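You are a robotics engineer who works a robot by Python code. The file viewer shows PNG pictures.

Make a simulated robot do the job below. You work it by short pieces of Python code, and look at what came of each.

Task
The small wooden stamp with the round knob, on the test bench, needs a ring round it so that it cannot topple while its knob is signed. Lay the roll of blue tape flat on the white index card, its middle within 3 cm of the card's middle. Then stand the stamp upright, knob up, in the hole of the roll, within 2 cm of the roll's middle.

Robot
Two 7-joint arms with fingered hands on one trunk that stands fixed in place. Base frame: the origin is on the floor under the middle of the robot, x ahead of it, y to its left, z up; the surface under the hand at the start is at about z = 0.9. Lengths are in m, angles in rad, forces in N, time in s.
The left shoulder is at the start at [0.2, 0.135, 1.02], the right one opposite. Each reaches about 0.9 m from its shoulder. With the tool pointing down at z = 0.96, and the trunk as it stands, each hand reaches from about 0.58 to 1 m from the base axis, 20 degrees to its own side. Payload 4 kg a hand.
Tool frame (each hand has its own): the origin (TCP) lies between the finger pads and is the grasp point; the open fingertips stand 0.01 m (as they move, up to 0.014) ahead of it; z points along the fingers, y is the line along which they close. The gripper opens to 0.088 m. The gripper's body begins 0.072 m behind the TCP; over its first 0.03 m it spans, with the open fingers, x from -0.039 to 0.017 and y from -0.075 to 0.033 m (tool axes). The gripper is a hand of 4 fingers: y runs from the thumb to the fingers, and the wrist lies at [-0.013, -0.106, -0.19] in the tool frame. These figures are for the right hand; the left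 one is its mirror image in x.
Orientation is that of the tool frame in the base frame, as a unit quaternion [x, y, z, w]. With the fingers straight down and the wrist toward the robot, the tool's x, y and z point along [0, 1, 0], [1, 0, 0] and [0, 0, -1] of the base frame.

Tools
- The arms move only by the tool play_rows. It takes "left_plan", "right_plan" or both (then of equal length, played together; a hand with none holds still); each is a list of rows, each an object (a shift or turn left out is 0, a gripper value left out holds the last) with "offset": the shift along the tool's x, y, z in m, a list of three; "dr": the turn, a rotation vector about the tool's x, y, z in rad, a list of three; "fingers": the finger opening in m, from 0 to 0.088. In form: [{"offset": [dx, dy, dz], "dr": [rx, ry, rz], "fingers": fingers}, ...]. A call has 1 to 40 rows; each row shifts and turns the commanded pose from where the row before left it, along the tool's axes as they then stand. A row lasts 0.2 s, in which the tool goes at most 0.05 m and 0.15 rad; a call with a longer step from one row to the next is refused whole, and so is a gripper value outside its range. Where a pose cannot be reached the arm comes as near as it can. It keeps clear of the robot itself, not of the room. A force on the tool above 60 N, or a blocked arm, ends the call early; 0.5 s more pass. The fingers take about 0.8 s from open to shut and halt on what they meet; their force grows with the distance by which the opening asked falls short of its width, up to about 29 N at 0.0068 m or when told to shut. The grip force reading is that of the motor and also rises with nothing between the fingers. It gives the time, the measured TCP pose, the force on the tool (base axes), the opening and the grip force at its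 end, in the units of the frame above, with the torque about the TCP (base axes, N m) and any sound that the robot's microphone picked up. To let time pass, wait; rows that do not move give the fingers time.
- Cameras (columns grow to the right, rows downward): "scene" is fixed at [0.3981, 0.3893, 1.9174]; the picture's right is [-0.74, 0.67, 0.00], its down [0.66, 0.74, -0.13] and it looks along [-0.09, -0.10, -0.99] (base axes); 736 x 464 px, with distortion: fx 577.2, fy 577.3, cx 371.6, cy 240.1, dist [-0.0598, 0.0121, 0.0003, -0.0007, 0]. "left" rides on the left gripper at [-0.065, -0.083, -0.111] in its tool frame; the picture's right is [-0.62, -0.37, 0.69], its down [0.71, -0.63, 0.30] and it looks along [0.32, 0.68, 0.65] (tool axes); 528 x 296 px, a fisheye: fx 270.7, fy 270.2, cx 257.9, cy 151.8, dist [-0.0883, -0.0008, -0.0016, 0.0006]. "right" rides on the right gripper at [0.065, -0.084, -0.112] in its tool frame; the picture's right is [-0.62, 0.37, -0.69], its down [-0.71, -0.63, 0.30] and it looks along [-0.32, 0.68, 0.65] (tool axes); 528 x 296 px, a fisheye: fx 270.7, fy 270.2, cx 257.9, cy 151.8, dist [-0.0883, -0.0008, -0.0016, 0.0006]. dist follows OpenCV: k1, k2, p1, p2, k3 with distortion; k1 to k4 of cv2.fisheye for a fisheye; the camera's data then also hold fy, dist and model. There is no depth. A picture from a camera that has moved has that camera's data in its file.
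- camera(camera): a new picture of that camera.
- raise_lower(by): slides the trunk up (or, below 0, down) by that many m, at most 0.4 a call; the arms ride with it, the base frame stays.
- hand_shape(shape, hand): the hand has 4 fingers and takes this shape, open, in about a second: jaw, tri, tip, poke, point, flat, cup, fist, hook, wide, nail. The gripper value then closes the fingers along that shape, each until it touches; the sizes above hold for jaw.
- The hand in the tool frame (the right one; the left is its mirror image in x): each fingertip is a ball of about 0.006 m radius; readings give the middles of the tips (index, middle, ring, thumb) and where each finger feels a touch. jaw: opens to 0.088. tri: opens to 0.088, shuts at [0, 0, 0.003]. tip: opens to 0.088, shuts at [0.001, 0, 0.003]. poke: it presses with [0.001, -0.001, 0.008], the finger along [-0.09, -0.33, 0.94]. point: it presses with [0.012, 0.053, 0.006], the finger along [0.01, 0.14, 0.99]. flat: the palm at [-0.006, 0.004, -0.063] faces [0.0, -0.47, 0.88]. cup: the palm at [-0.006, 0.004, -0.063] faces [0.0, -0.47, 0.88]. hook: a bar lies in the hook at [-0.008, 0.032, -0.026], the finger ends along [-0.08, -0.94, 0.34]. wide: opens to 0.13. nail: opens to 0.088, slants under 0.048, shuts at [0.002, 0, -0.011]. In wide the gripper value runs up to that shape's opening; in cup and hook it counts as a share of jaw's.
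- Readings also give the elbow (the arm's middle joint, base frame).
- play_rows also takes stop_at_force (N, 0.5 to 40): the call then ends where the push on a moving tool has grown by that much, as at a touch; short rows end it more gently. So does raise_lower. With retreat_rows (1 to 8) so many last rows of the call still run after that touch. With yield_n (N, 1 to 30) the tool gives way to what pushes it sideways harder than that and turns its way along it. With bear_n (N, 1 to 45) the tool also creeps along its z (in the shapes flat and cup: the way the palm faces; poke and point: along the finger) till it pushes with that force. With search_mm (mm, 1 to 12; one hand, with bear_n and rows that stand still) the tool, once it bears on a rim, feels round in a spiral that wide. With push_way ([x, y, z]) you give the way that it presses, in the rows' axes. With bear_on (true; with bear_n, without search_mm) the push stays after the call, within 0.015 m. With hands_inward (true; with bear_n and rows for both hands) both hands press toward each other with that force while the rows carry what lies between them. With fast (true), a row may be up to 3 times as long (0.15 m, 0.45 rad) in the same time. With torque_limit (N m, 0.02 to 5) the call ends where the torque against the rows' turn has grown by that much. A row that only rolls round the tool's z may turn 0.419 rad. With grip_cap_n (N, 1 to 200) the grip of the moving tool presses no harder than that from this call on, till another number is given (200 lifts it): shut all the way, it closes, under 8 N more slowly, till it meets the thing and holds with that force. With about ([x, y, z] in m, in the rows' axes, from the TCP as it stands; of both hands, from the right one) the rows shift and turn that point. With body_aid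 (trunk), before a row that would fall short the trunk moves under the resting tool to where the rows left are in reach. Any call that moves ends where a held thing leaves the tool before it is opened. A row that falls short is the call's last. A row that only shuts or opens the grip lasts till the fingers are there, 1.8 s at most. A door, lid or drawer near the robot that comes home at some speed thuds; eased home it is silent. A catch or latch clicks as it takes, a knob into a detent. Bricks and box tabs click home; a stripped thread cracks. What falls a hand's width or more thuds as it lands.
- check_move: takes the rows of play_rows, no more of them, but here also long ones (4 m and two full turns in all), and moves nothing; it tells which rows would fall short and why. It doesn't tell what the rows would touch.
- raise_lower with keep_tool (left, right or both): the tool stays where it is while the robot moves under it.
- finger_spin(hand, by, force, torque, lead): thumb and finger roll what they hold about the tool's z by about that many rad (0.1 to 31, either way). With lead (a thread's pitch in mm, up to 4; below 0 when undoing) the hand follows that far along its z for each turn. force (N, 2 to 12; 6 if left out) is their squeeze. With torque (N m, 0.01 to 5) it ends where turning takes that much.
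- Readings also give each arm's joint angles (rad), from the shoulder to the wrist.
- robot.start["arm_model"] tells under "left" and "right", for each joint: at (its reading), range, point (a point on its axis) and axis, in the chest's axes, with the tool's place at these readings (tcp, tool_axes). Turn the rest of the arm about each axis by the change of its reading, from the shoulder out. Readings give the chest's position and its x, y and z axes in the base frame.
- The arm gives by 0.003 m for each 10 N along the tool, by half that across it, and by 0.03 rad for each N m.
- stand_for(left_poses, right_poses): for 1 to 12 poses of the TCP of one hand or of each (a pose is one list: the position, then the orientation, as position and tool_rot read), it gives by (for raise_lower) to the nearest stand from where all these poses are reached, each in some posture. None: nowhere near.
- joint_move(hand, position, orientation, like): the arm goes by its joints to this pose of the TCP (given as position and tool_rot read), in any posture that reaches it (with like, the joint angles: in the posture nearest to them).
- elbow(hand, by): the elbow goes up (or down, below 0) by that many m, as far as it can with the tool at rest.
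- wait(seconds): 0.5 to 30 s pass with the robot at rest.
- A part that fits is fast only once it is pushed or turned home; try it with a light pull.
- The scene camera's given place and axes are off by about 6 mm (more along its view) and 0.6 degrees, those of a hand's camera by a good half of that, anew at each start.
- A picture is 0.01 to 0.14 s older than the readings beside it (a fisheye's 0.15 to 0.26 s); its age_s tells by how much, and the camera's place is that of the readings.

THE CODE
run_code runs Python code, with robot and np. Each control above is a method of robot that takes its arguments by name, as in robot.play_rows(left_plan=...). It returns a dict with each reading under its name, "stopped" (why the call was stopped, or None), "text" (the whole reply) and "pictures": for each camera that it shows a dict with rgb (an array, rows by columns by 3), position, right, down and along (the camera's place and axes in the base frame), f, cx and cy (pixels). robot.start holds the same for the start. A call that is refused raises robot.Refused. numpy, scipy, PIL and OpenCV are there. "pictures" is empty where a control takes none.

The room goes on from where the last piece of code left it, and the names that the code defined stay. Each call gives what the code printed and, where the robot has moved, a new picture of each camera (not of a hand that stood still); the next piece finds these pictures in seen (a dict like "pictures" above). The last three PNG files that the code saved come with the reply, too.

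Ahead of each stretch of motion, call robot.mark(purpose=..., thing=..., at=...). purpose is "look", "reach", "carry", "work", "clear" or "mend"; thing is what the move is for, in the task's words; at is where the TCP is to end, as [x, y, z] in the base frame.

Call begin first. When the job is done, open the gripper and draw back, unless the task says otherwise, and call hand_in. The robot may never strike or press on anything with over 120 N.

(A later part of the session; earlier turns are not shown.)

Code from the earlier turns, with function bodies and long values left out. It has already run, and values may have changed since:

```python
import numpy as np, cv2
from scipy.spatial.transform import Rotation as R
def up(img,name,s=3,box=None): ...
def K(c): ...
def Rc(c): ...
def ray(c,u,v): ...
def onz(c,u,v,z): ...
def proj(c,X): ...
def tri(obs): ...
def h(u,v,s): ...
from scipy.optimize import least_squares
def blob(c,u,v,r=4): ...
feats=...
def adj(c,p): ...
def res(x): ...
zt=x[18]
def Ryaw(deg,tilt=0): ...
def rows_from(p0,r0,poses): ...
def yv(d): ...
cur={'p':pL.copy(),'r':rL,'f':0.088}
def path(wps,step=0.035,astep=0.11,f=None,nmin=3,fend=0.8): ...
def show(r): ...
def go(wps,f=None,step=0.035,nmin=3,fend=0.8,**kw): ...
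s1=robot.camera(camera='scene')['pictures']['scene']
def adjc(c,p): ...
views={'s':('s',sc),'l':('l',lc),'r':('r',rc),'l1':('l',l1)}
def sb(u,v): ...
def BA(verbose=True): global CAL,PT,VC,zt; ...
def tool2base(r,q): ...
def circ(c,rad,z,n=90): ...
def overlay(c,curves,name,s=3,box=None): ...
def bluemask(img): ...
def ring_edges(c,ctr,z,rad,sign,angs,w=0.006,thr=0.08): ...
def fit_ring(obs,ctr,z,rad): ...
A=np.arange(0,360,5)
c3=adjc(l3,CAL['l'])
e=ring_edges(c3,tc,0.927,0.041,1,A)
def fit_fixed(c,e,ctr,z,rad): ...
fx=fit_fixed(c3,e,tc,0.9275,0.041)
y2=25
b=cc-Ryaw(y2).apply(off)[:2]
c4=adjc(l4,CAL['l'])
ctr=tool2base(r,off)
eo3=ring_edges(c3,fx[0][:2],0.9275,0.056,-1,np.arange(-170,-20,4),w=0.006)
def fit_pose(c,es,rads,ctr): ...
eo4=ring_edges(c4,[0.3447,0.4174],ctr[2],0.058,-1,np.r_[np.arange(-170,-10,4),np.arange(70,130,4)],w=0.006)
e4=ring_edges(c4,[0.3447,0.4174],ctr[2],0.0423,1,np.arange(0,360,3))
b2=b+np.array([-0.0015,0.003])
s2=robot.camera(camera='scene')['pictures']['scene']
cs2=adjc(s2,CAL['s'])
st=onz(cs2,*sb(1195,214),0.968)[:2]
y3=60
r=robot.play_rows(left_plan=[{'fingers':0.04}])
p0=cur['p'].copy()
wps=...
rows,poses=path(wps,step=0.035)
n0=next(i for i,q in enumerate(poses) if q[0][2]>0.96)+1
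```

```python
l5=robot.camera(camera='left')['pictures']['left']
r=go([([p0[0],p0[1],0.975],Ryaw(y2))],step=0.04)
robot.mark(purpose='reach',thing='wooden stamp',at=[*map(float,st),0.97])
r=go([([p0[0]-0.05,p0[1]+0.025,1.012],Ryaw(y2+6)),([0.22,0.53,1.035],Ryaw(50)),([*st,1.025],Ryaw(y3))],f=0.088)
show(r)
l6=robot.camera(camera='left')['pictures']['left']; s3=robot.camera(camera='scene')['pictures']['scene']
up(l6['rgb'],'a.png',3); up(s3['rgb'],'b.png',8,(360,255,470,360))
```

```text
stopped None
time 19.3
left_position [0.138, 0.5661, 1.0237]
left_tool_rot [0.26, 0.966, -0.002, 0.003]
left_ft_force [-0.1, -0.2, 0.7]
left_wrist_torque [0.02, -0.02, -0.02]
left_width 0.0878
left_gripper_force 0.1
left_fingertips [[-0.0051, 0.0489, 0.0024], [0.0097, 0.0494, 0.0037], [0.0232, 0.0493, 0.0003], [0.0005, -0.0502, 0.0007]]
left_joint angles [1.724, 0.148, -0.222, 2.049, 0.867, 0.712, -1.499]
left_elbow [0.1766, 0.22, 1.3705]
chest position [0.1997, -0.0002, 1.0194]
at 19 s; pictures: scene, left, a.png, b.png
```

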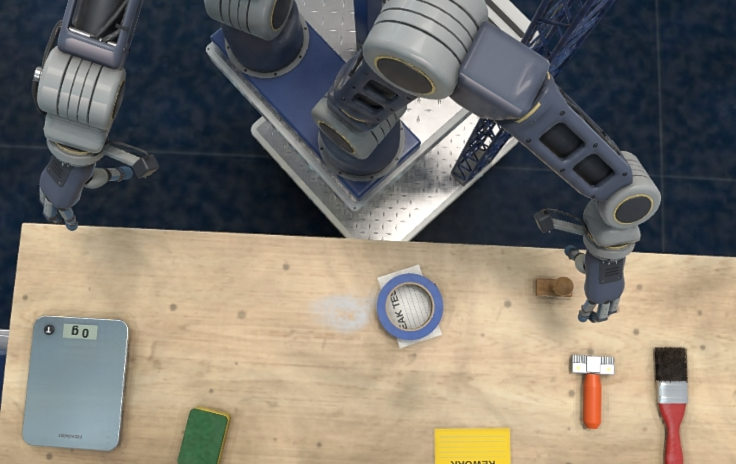

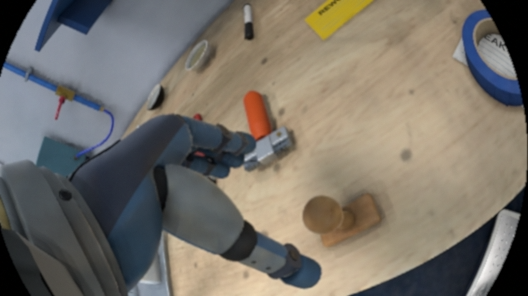

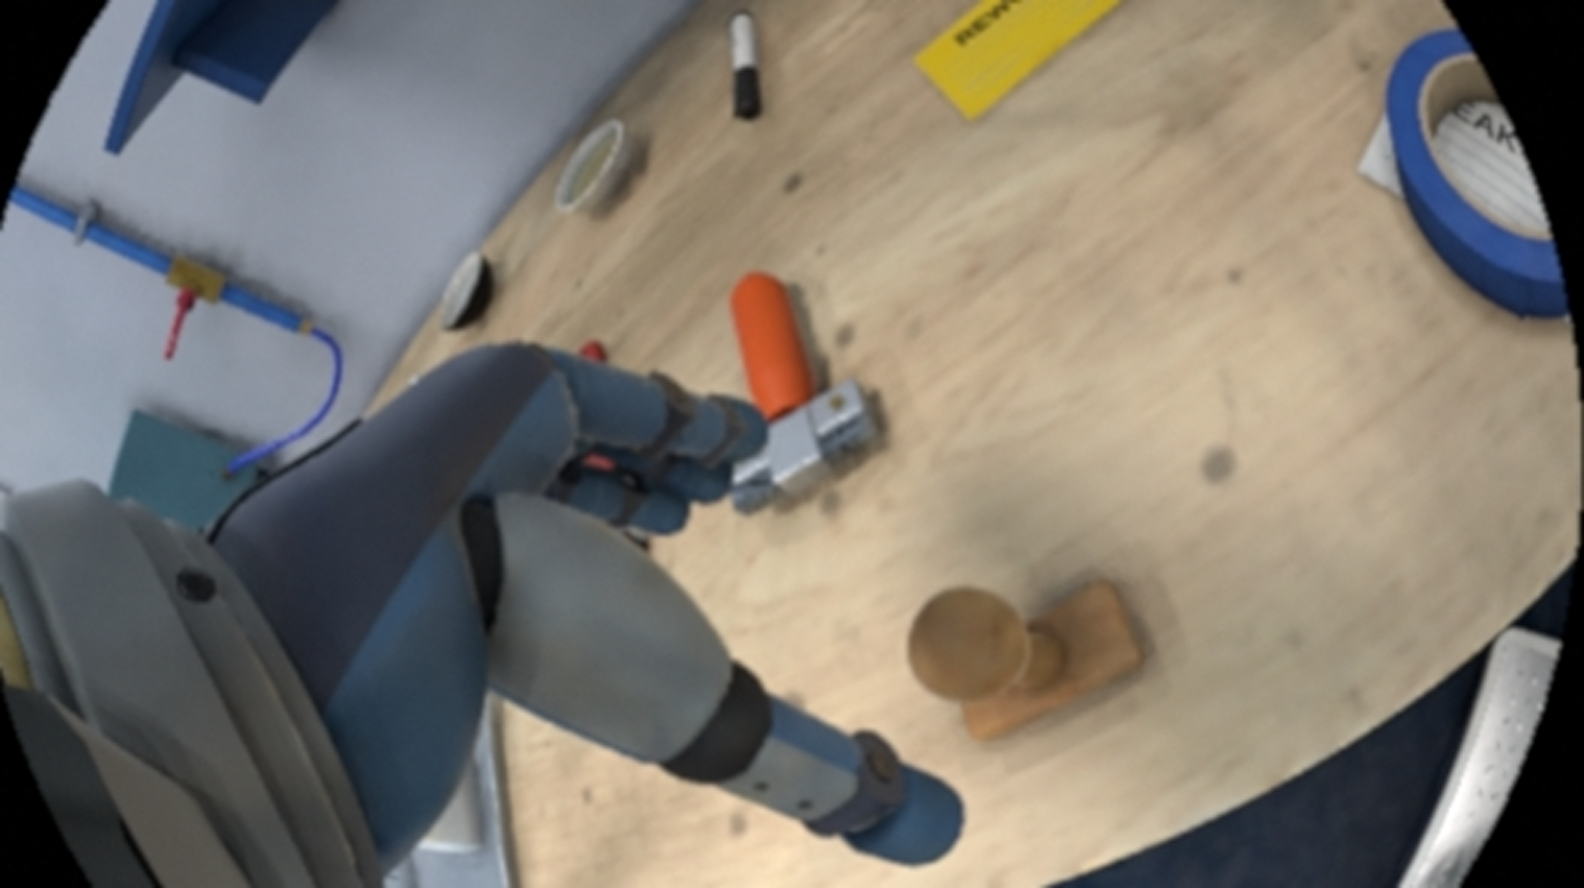

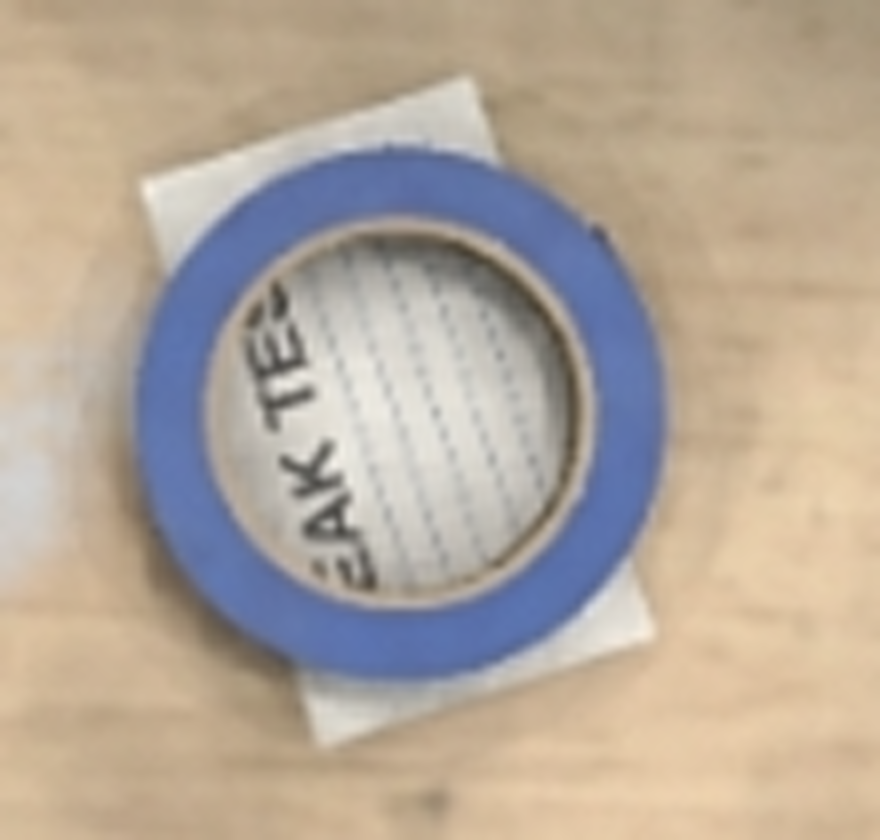

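```python
views['l6']=('l',l6)
feats['cc']['l6']=h(1358,169,3)
feats['m']['l6']=blob(l6,*h(1365,65,3),3)
feats['n']={'s':blob(s1,*sb(856,324),6),'l6':blob(l6,*h(1218,465,3),9)}
feats['o']={'s':blob(s1,*sb(707,510),3),'l6':blob(l6,*h(1234,275,3),4)}
feats['p']={'s':blob(s1,*h(1143,787,2),4),'l6':blob(l6,*h(845,334,3),5)}
feats['q']={'s':blob(s1,*h(1279,575,2),4),'l6':blob(l6,*h(738,824,3),5)}
BA()
up(l6['rgb'],'a.png',10,(295,180,395,260)); up(s2['rgb'],'b.png',20,(530,268,580,305))
```

```text
{'s': array([-0.001 ,  0.002 ,  0.0103, -0.008 , -0.0021,  0.0028]), 'l': array([-0.0018, -0.0013, -0.0123, -0.0003,  0.0003, -0.0081]), 'r': array([-0.001 ,  0.0023,  0.002 ,  0.0017, -0.0012, -0.0033])} zt 0.9024126624863948 sd 0.0035719699303686206
[[-0.0006  0.0003 -0.0001 -0.0004 -0.0008 -0.0005]
 [ 0.0007  0.0005  0.0003 -0.0002  0.001  -0.0001]
 [-0.0001 -0.0011 -0.0009  0.0005  0.0001 -0.0001]
 [-0.     -0.0001  0.0002  0.0001 -0.0001  0.    ]]
a [0.6501 0.1467] {'s': [0.1, 0.1], 'l': [-0.0, -0.1], 'r': [0.1, -0.0], 'l1': [0.0, 0.0], 'l2': [0.0, 0.0]}
b [0.4576 0.2263] {'s': [0.1, 0.2], 'l': [-0.1, -0.1], 'l2': [0.2, 0.1]}
c [ 0.8383 -0.044 ] {'s': [0.1, 0.1], 'r': [0.1, 0.1]}
d [0.6933 0.2998] {'s': [-0.0, 0.1], 'l': [-0.0, -0.1], 'r': [0.1, -0.2], 'l1': [0.1, 0.1], 'l2': [0.1, 0.0]}
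e [0.6307 0.294 ] {'s': [0.1, -0.4], 'r': [-0.3, 0.4], 'l1': [-0.2, -0.1], 'l2': [-0.2, -0.2]}
corner [ 0.7602 -0.1529] {'s': [-0.1, -0.3], 'r': [-0.2, -0.2]}
ca [0.3516 0.3467] {'s': [-0.1, -0.0], 'l': [-0.0, 0.1]}
cb [0.2824 0.3778] {'s': [-0.1, 0.1], 'l': [0.1, 0.1]}
f [0.6146 0.4902] {'s': [-0.0, 0.1], 'l': [0.1, 0.1]}
k [0.7108 0.4742] {'l': [-0.1, 0.1], 'l1': [0.2, -0.0]}
cc [0.3352 0.4943] {'s': [-0.3, 0.0], 'l': [-0.1, -0.3], 'l6': [-0.3, 1.2]}
cd [0.405  0.4629] {'s': [-0.2, -0.0], 'l': [-0.0, 0.2]}
m [0.3945 0.4876] {'s': [0.1, -0.0], 'l': [0.1, 0.1], 'l6': [0.1, -0.3]}
n [0.2146 0.5328] {'s': [0.1, -0.1], 'l6': [0.0, -0.1]}
o [0.2836 0.5419] {'s': [0.1, -0.0], 'l6': [0.1, -0.1]}
p [0.2379 0.7179] {'s': [0.1, -0.0], 'l6': [0.1, -0.1]}
q [0.0219 0.6691] {'s': [-0.1, 0.1], 'l6': [-0.0, 0.1]}
at 19 s; pictures: a.png, b.png
```

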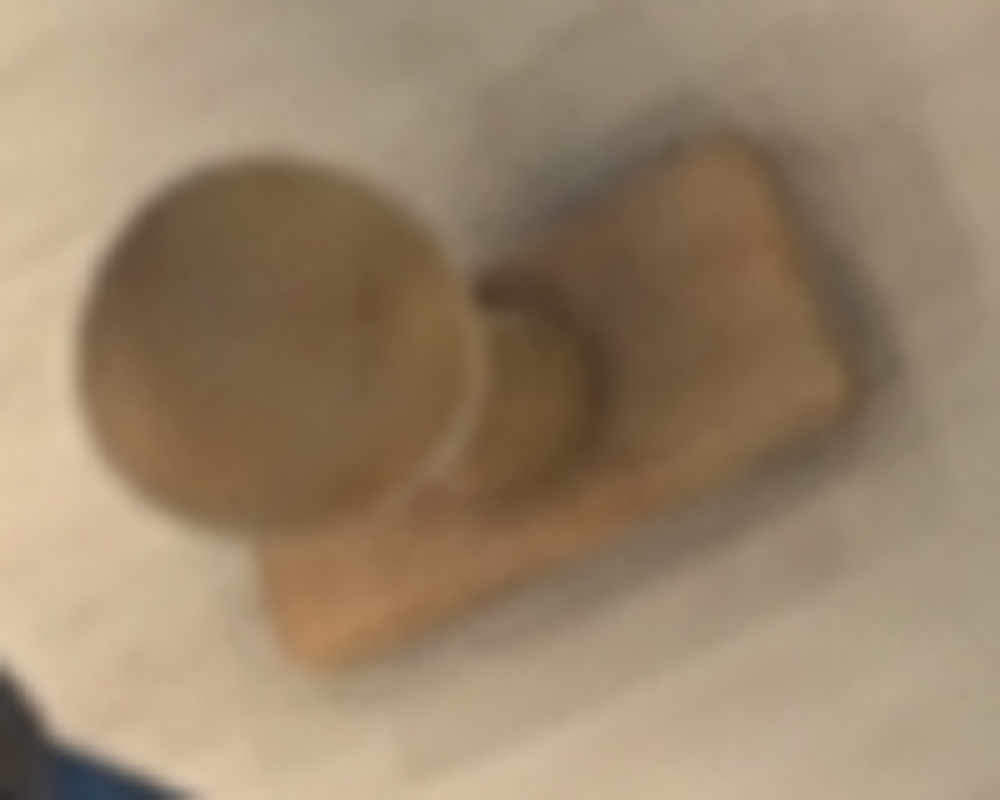

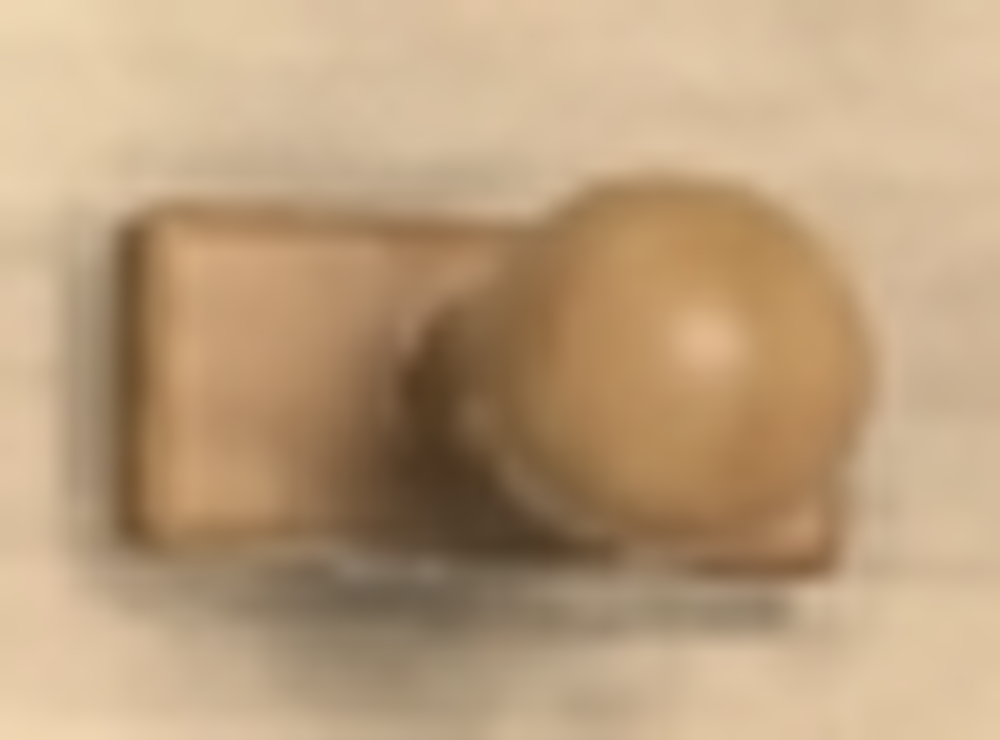

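```python
la=lambda u,v:(295+(u+.5)/10-.5,180+(v+.5)/10-.5); sa=lambda u,v:(530+(u+.5)/20-.5,268+(v+.5)/20-.5)
kn,er=tri([(VC['s'],*sa(685,360)),(VC['l6'],*la(278,347))]); print('knob',kn,er)
d=np.linalg.norm(kn-VC['l6']['position'])
for p,q in [((76,347),(480,347)),((278,153),(278,540))]:
    print('knob dia',2*d*np.sin(np.arccos(ray(VC['l6'],*la(*p))@ray(VC['l6'],*la(*q)))/2))
c1,e1=tri([(VC['s'],*sa(140,552)),(VC['l6'],*la(742,122))]); print(c1,e1)
c2_,e1=tri([(VC['s'],*sa(150,203)),(VC['l6'],*la(862,400))]); print(c2_,e1)
c3_=onz(VC['s'],*sa(838,578),0.92); c4_=onz(VC['l6'],*la(300,680),0.92); print(c3_,c4_,np.linalg.norm(c3_-c1),np.linalg.norm(c4_-c2_),np.linalg.norm(c1-c2_),(c1+c4_)/2,(c2_+c3_)/2)
card=np.array([PT[k] for k in ['ca','cb','cc','cd']]); cc=card.mean(0)
cs3=adjc(s3,CAL['s']); e=ring_edges(cs3,cc,0.927,0.041,1,A); rr=fit_fixed(cs3,e,cc,0.927,0.041); print('ring',rr,'card',cc)
c5=adjc(l5,CAL['l']); e5=ring_edges(c5,rr[0][:2],0.927,0.041,1,A); print('hand',fit_fixed(c5,e5,cc,0.927,0.041), fit_ring([(cs3,e),(c5,e5)],cc,0.927,0.041))
rg=rr[0][:2]
for y4 in (20,30,40):
    poses=[([*kn[:2],kn[2]+0.003],Ryaw(y3)),([*kn[:2],1.03],Ryaw(y3)),([*rg,1.02],Ryaw(y4)),([*rg,kn[2]-0.003],Ryaw(y4)),([*rg,1.06],Ryaw(y4))]
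    print(y4,robot.check_move(left_plan=rows_from(cur['p'],cur['r'],poses))['text'])
```

```text
knob [0.1373 0.5651 0.9638] [array([-0.5,  0.1]), array([-0.8,  0.6])]
knob dia 0.03223066583916839
knob dia 0.03089583787135351
[0.1696 0.5545 0.9148] [array([-0.1, -0. ]), array([-0.1,  0. ])]
[0.1489 0.5327 0.9163] [array([-0.5, -0.1]), array([-0.8,  0.3])]
[0.1275 0.596  0.92  ] [0.106  0.5737 0.92  ] 0.05931676026326505 0.05951221300433416 0.03008676996572454 [0.1378 0.5641 0.9174] [0.1382 0.5644 0.9182]
ring (array([0.3449, 0.4208, 0.0419]), np.float64(0.09285037822944625), 72) card [0.3436 0.4205]
hand (array([0.3461, 0.4223, 0.0421]), np.float64(0.03503773745981709), 39) (array([0.3452, 0.4207, 0.9295, 0.0417]), np.float64(0.12922558312696703), [72, 39])
20 every row is in reach
left fingertips at the last pose, as now bent (base frame): [[0.392, 0.432, 1.058], [0.388, 0.447, 1.057], [0.383, 0.459, 1.06], [0.297, 0.403, 1.059]]
30 every row is in reach
left fingertips at the last pose, as now bent (base frame): [[0.389, 0.44, 1.058], [0.383, 0.454, 1.057], [0.376, 0.465, 1.06], [0.301, 0.395, 1.059]]
40 every row is in reach
left fingertips at the last pose, as now bent (base frame): [[0.385, 0.448, 1.058], [0.376, 0.46, 1.057], [0.368, 0.47, 1.06], [0.306, 0.388, 1.059]]
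at 19 s; pictures: scene
```

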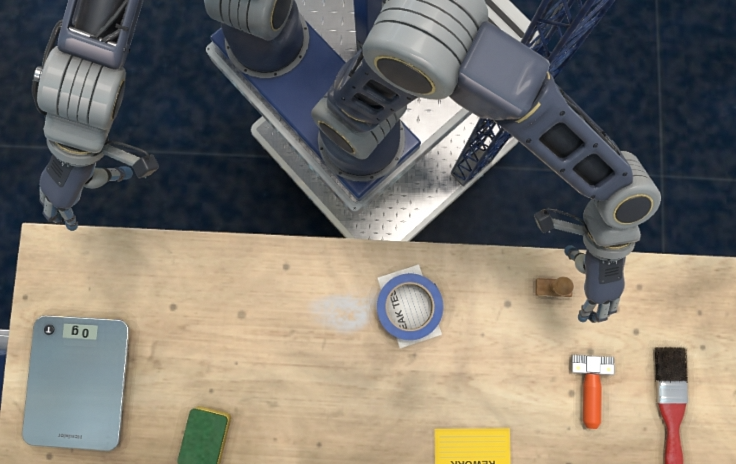

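```python
robot.mark(purpose='reach',thing='wooden stamp',at=[0.138,0.566,0.964])
r=robot.hand_shape(shape='tri',hand='left'); print(r['left_shape'],r['left_fingertips'],r['left_width'])
kn=np.array([0.1375,0.5648,0.964])
tgt=kn-Ryaw(y3).apply([0.001,-0.0015,0.0])
r=go([(tgt,Ryaw(y3))],f=0.05,step=0.025,fend=1.0)
show(r)
l7=robot.camera(camera='left')['pictures']['left']; c7=adjc(l7,CAL['l'])
def sph(c,X,rad):
    d=X-np.array(c['position']); d/=np.linalg.norm(d); u=np.cross(d,[0,0,1]); u/=np.linalg.norm(u); v=np.cross(d,u); t=np.linspace(0,2*np.pi,40)
    return X+rad*(np.outer(np.cos(t),u)+np.outer(np.sin(t),v))
overlay(c7,[sph(c7,kn,0.016)],'a.png',5,(150,100,400,296))
print('knob in tool',R.from_quat(r['left_tool_rot']).inv().apply(kn-np.array(r['left_position'])))
```

```text
tri [[-0.007, 0.0476, 0.0019], [0.0069, 0.0495, 0.0034], [0.0211, -0.0058, -0.0442], [0.0005, -0.0502, 0.0007]] 0.0872
stopped None
time 21.7
left_position [0.1381, 0.5651, 0.9634]
left_tool_rot [0.26, 0.966, -0.003, 0.003]
left_ft_force [-0.6, 0.3, 0.1]
left_wrist_torque [-0.02, -0.01, 0.01]
left_width 0.0622
left_gripper_force 0.0
left_fingertips [[-0.007, 0.0471, 0.0032], [0.0076, 0.032, 0.0022], [0.0212, -0.006, -0.046], [0.0, -0.0341, 0.0028]]
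left_joint angles [1.815, 0.244, -0.119, 2.143, 1.07, 0.593, -1.749]
left_elbow [0.1662, 0.253, 1.3595]
chest position [0.1997, -0.0001, 1.0188]
knob in tool [ 0.0004 -0.0006 -0.0006]
at 22 s; pictures: scene, left, a.png
```

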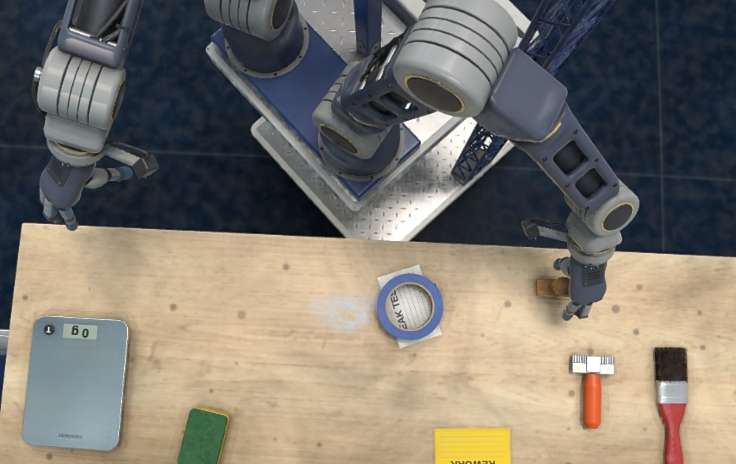

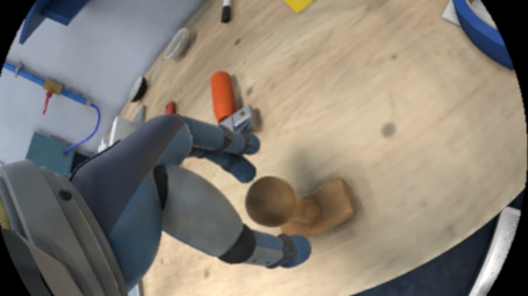

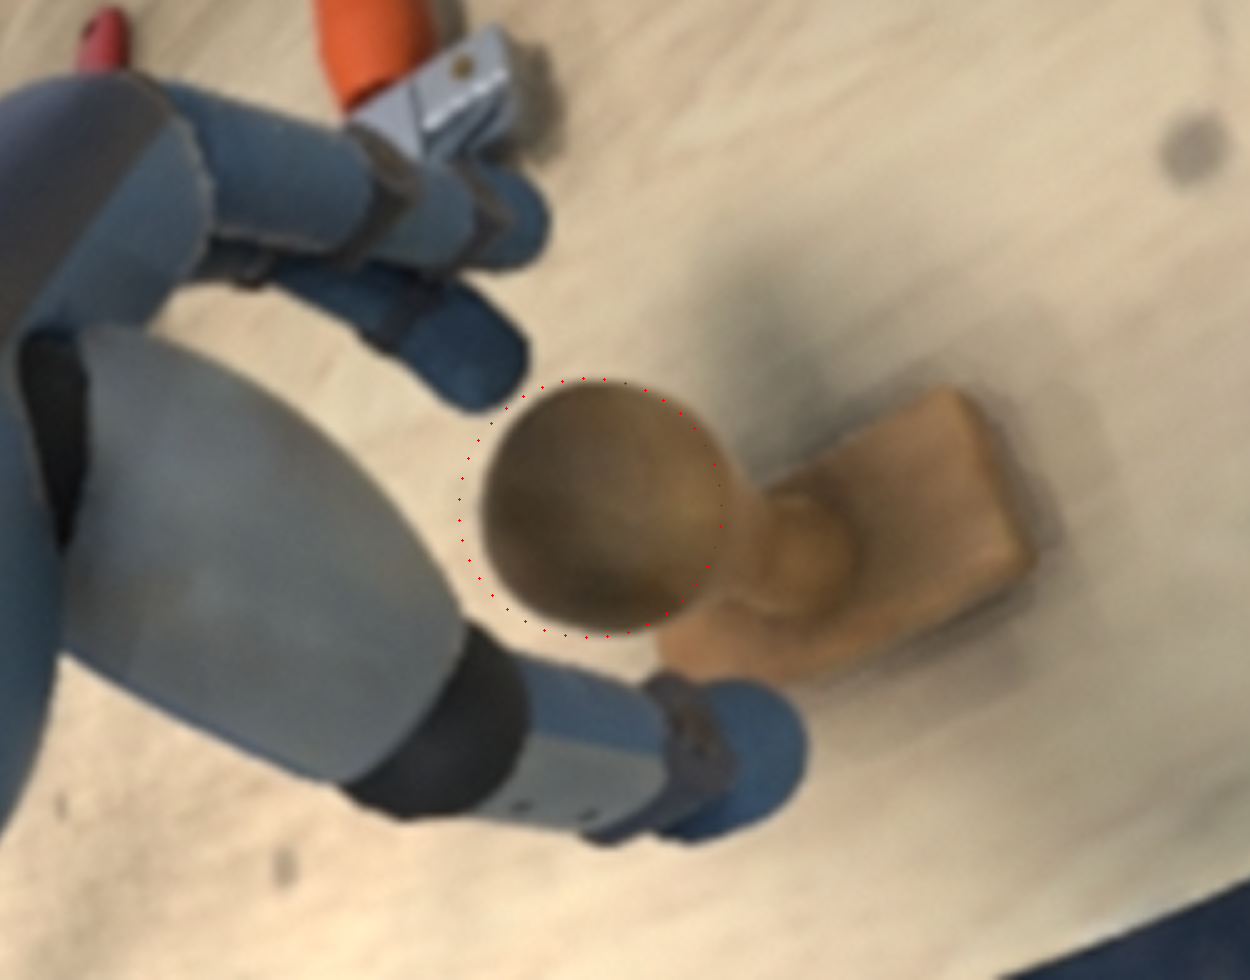

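```python
l7b=robot.camera(camera='left')['pictures']['left']
up(l7b['rgb'],'a.png',5,(150,100,400,296))
lb=lambda u,v:(150+(u+.5)/5-.5,100+(v+.5)/5-.5)
print(tri([(VC['s'],*sa(685,360)),(VC['l6'],*la(278,347)),(c7,*lb(609,507))]))
print(tri([(VC['l6'],*la(278,347)),(c7,*lb(609,507))]))
print(tri([(VC['l6'],*la(742,122)),(c7,*lb(955,383))]),tri([(VC['l6'],*la(862,400)),(c7,*lb(1036,560))]))
print(proj(c7,[c1,c2_])*5-[750,500]+2, proj(c7,[*PT['n'],zt])*5-[750,500]+2)
print((proj(c7,tool2base(r,r['left_fingertips']))-[150,100])*5+2)
print(r['text'])
```

```text
(array([0.1373, 0.5658, 0.961 ]), [array([-0.8,  0.5]), array([0.3, 0.8]), array([-1.8,  0.9])])
(array([0.1375, 0.5697, 0.9554]), [array([ 0. , -0.2]), array([-0.1,  0.2])])
(array([0.1713, 0.5617, 0.8978]), [array([ 0.2, -0.3]), array([-0.2,  0.4])]) (array([0.1493, 0.5428, 0.8842]), [array([ 0.1, -0.3]), array([-0.1,  0.4])])
[[ 938.7092  380.9673]
 [1007.0289  559.4199]] [[1180.0575  151.7853]]
[[511.4776 231.6933]
 [479.756  371.3112]
 [194.6789 586.1205]
 [728.2494 730.2763]]
time: 21.7
left_position: [0.1381, 0.5651, 0.9634]
left_tool_rot: [0.26, 0.966, -0.003, 0.003]
left_ft_force: [-0.6, 0.3, 0.1]
left_wrist_torque: [-0.02, -0.01, 0.01]
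left_width: 0.0622
left_gripper_force: 0.0
left_shape: tri
left_fingertips: [[-0.007, 0.0471, 0.0032], [0.0076, 0.032, 0.0022], [0.0212, -0.006, -0.046], [0.0, -0.0341, 0.0028]]
left_joint angles: [1.815, 0.244, -0.119, 2.143, 1.07, 0.593, -1.749]
left_elbow: [0.1662, 0.253, 1.3595]
right_position: [0.5762, 0.0169, 1.1365]
right_tool_rot: [0.707, 0.707, -0.001, 0.0]
right_ft_force: [0.9, 0.3, 0.1]
right_wrist_torque: [0.0, 0.02, 0.03]
right_width: 0.0874
right_gripper_force: 0.0
right_shape: jaw
right_fingertips: [[0.0051, 0.0488, 0.0024], [-0.0087, 0.0498, 0.0032], [-0.0228, 0.0498, 0.0006], [0.0, -0.05, 0.0004]]
right_joint angles: [-0.429, -0.141, 0.044, 1.998, -0.41, 0.74, 0.703]
right_elbow: [0.183, -0.1399, 1.3796]
left joints allow a turn about the tool's z of: [2.793, -0.524]
trunk travel left (down, up): [-0.475, 0.295]
chest position: [0.1997, -0.0001, 1.0188]
chest axes: [[1.0, 0.0, -0.0008], [0.0, 1.0, -0.0004], [0.0008, 0.0004, 1.0]]
at 22 s; pictures: a.png
```

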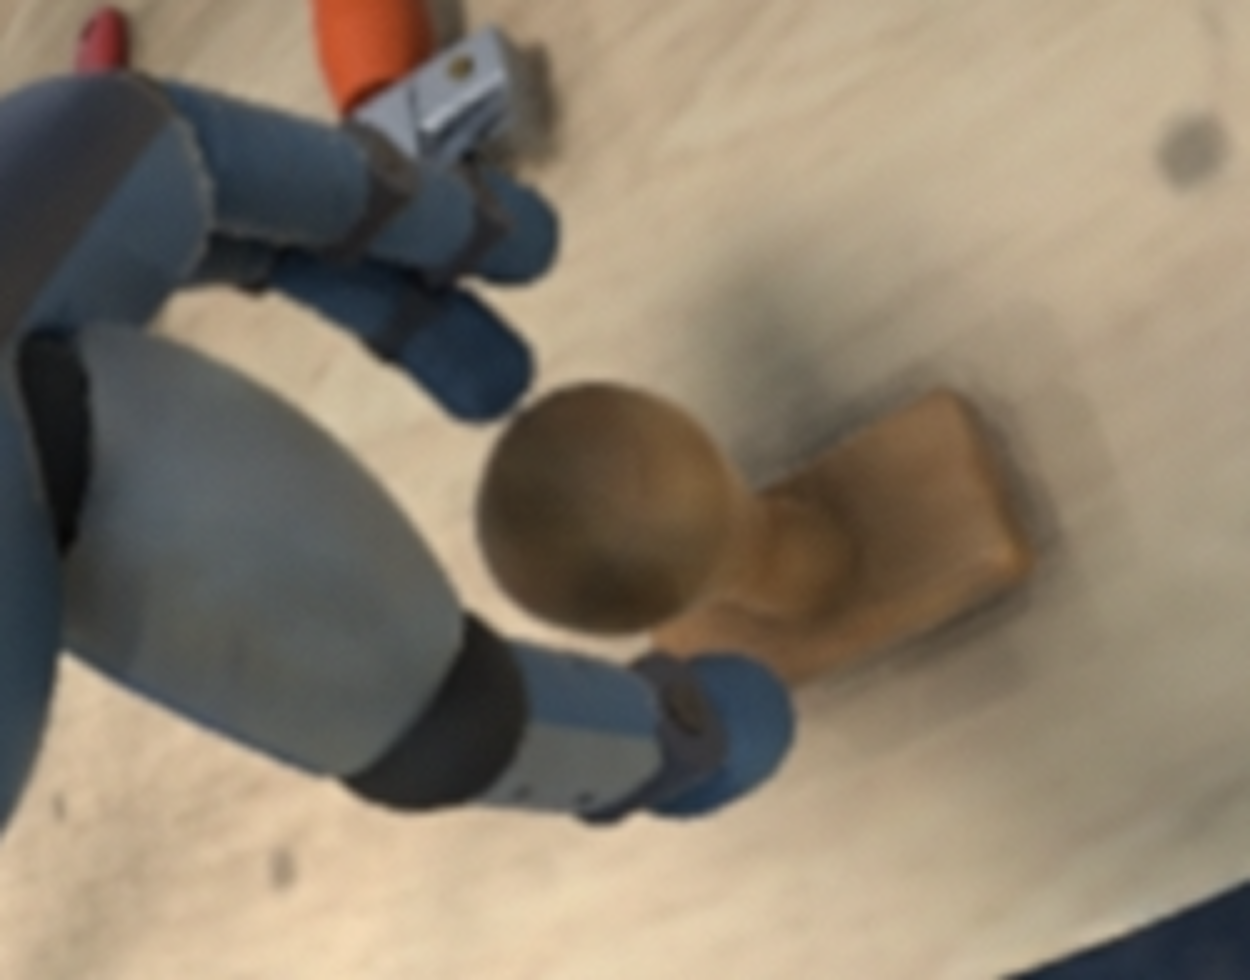

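```python
c7=adjc(l7b,CAL['l'])
print(proj(c7,[*PT['n'],zt]),blob(l7b,*lb(1189,152),9))
k2,er=tri([(VC['s'],*sa(685,360)),(VC['l6'],*la(278,347)),(c7,*lb(604,508))]); print(k2,er)
r=robot.play_rows(left_plan=[{'fingers':0.04}]); cur['f']=0.04
show(r)
print('knob in tool',R.from_quat(r['left_tool_rot']).inv().apply(k2-np.array(r['left_position'])))
l8=robot.camera(camera='left')['pictures']['left']; up(l8['rgb'],'a.png',5,(150,100,400,296))
```

```text
[[385.6168 130.0463]] (np.float64(388.0120498519589), np.float64(130.0000688562969))
[0.1373 0.5656 0.9617] [array([-0.7,  0.4]), array([-0. ,  0.7]), array([-1.4,  0.7])]
stopped None
time 23.1
left_position [0.1382, 0.5651, 0.9636]
left_tool_rot [0.26, 0.965, -0.002, 0.003]
left_ft_force [0.5, -0.3, 0.5]
left_wrist_torque [0.03, 0.0, -0.01]
left_width 0.0398
left_gripper_force 0.0
left_fingertips [[-0.0073, 0.0254, 0.0041], [0.0068, 0.0257, 0.0034], [0.0212, -0.006, -0.0479], [-0.0002, -0.0266, 0.0014]]
left_joint angles [1.815, 0.243, -0.119, 2.143, 1.07, 0.593, -1.749]
left_elbow [0.1661, 0.2532, 1.3602]
chest position [0.1997, -0.0001, 1.0188]
knob in tool [0.0011 0.     0.0018]
at 23 s; pictures: scene, left, a.png
```

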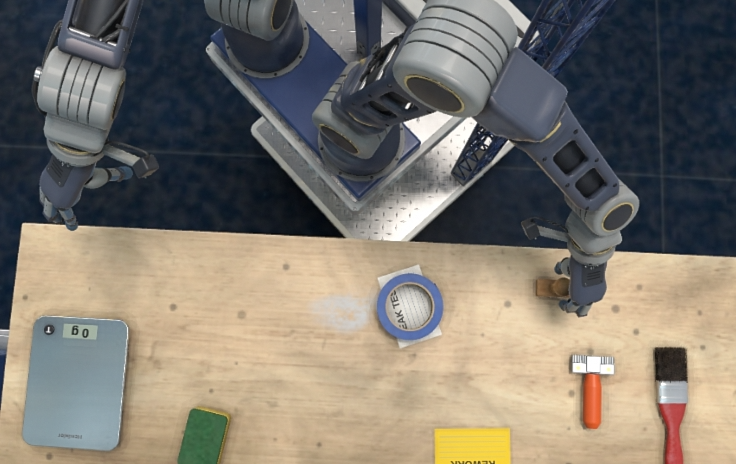

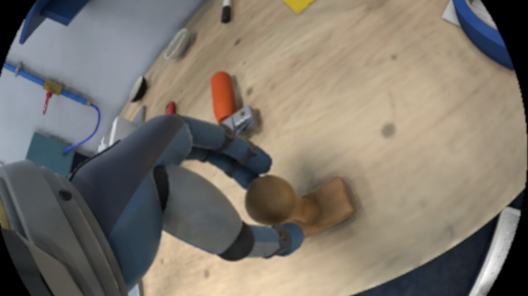

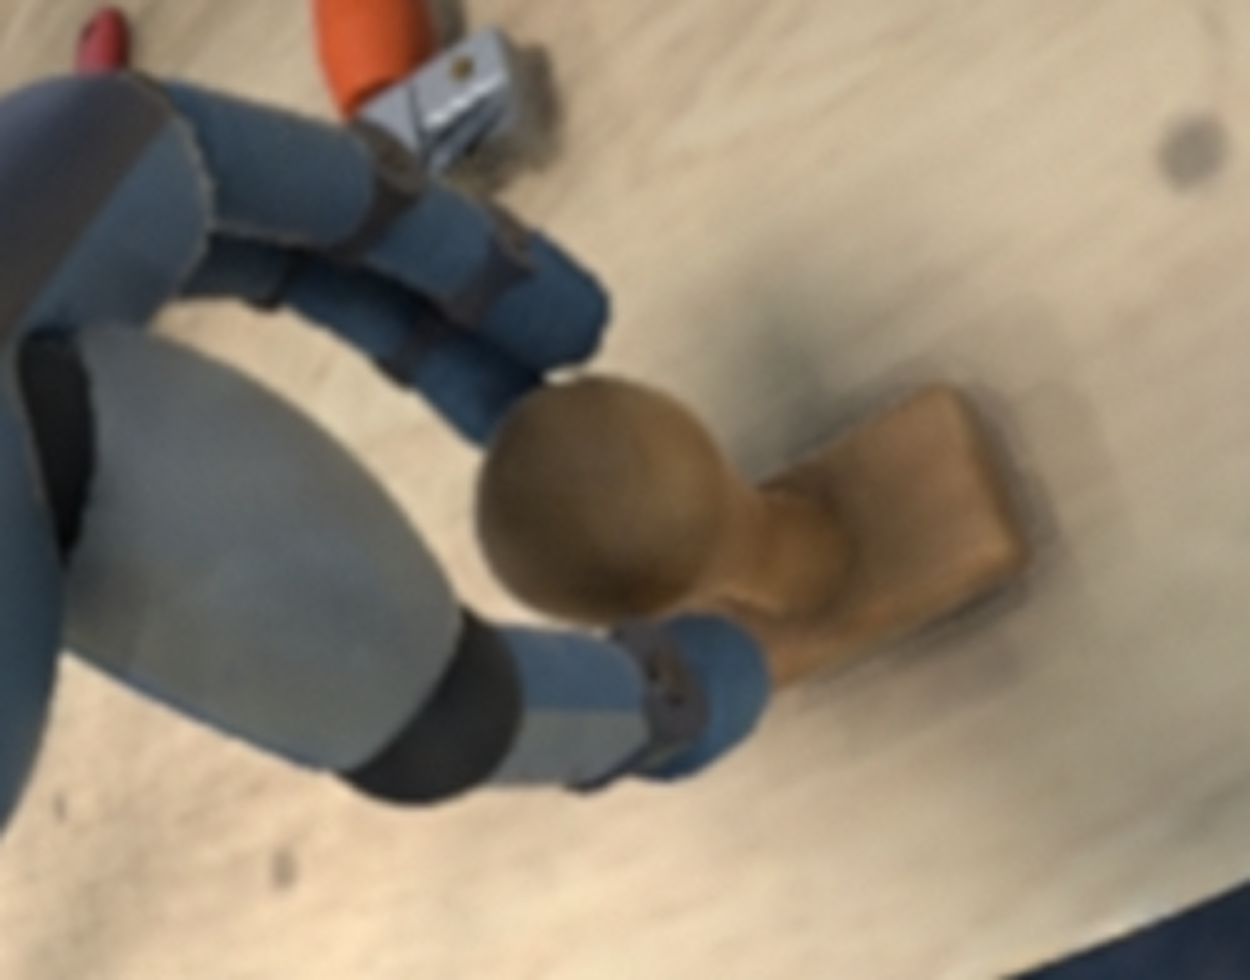

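```python
r=robot.play_rows(left_plan=[{'fingers':0.0}],grip_cap_n=7); cur['f']=0.0
show(r)
l9=robot.camera(camera='left')['pictures']['left']; up(l9['rgb'],'a.png',5,(150,100,400,296))
```

```text
stopped None
time 24.2
left_position [0.1382, 0.565, 0.9637]
left_tool_rot [0.26, 0.965, -0.002, 0.003]
left_ft_force [0.5, -0.3, -0.1]
left_wrist_torque [-0.04, 0.0, 0.0]
left_width 0.0267
left_gripper_force 5.1
left_fingertips [[-0.0074, 0.0186, 0.0031], [0.0062, 0.0187, 0.003], [0.0208, -0.0059, -0.0487], [-0.0003, -0.0198, 0.0016]]
left_joint angles [1.815, 0.243, -0.119, 2.143, 1.07, 0.593, -1.747]
left_elbow [0.1661, 0.2532, 1.3602]
chest position [0.1997, -0.0001, 1.0187]
left_touch [[-0.0054, 0.0151, 0.0044], [0.0047, 0.0152, 0.0041], None, [-0.0014, -0.0151, 0.0031]]
at 24 s; pictures: scene, left, a.png
```

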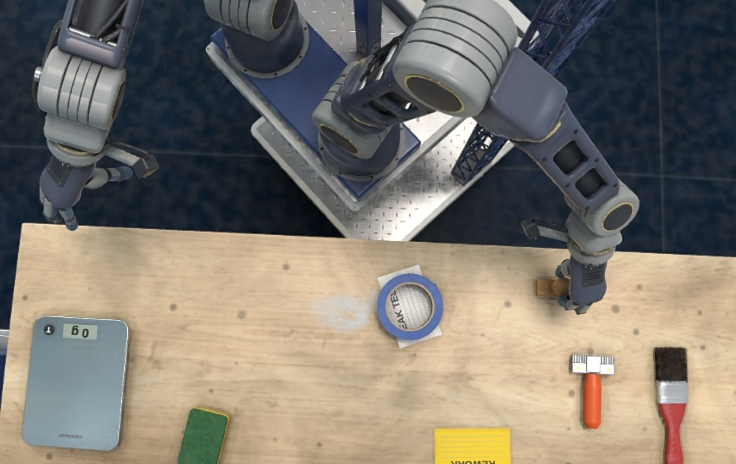

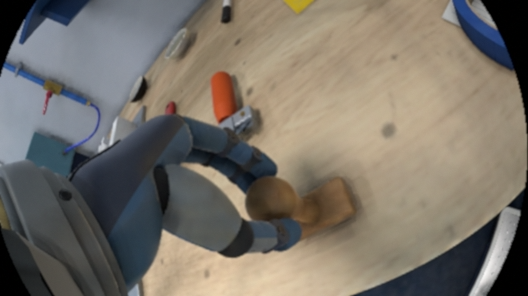

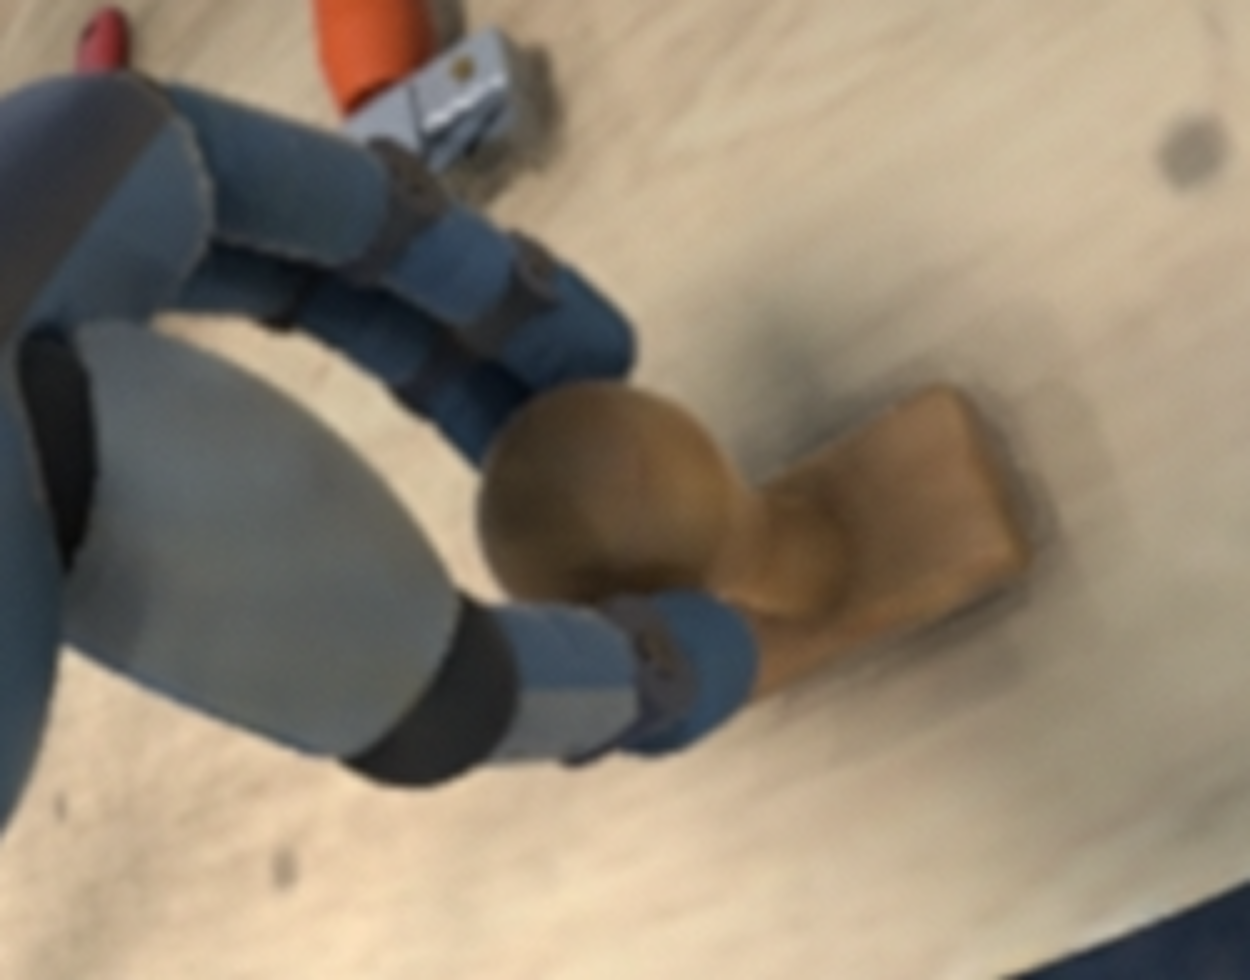

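```python
r9=r; y4=30; rg=np.array([0.3452,0.4210])
robot.mark(purpose='carry',thing='wooden stamp',at=[*map(float,rg),0.964])
p0=cur['p'].copy()
r=go([([p0[0],p0[1],0.995],Ryaw(y3)),([p0[0]+0.04,p0[1]-0.028,1.025],Ryaw(y3-6)),([rg[0]-0.04,rg[1]+0.028,1.025],Ryaw(y4+5)),([*rg,1.003],Ryaw(y4))],step=0.025)
show(r)
l10=robot.camera(camera='left')['pictures']['left']; c10=adjc(l10,CAL['l'])
overlay(c10,[circ(rg,0.0417,0.9295),circ(rg,0.038,0.9295)],'a.png',5,(190,100,440,296))
up(l9['rgb'],'b.png',5,(190,100,440,296))
```

```text
stopped None
time 27.5
left_position [0.345, 0.4192, 1.0036]
left_tool_rot [0.5, 0.866, -0.003, 0.001]
left_ft_force [0.2, 0.4, 0.6]
left_wrist_torque [-0.04, 0.01, -0.02]
left_width 0.0247
left_gripper_force 6.0
left_fingertips [[-0.0069, 0.0174, 0.0045], [0.0067, 0.0185, 0.0036], [0.0208, -0.0036, -0.0548], [-0.0006, -0.0199, 0.003]]
left_joint angles [1.447, -0.136, 0.058, 2.445, 0.953, 0.607, -1.606]
left_elbow [0.201, 0.1216, 1.3815]
chest position [0.1998, -0.0003, 1.0187]
left_touch [[-0.0058, 0.0148, 0.0029], [0.0055, 0.0152, 0.0039], None, [0.0006, -0.0159, 0.0039]]
at 27 s; pictures: scene, left, a.png, b.png
```

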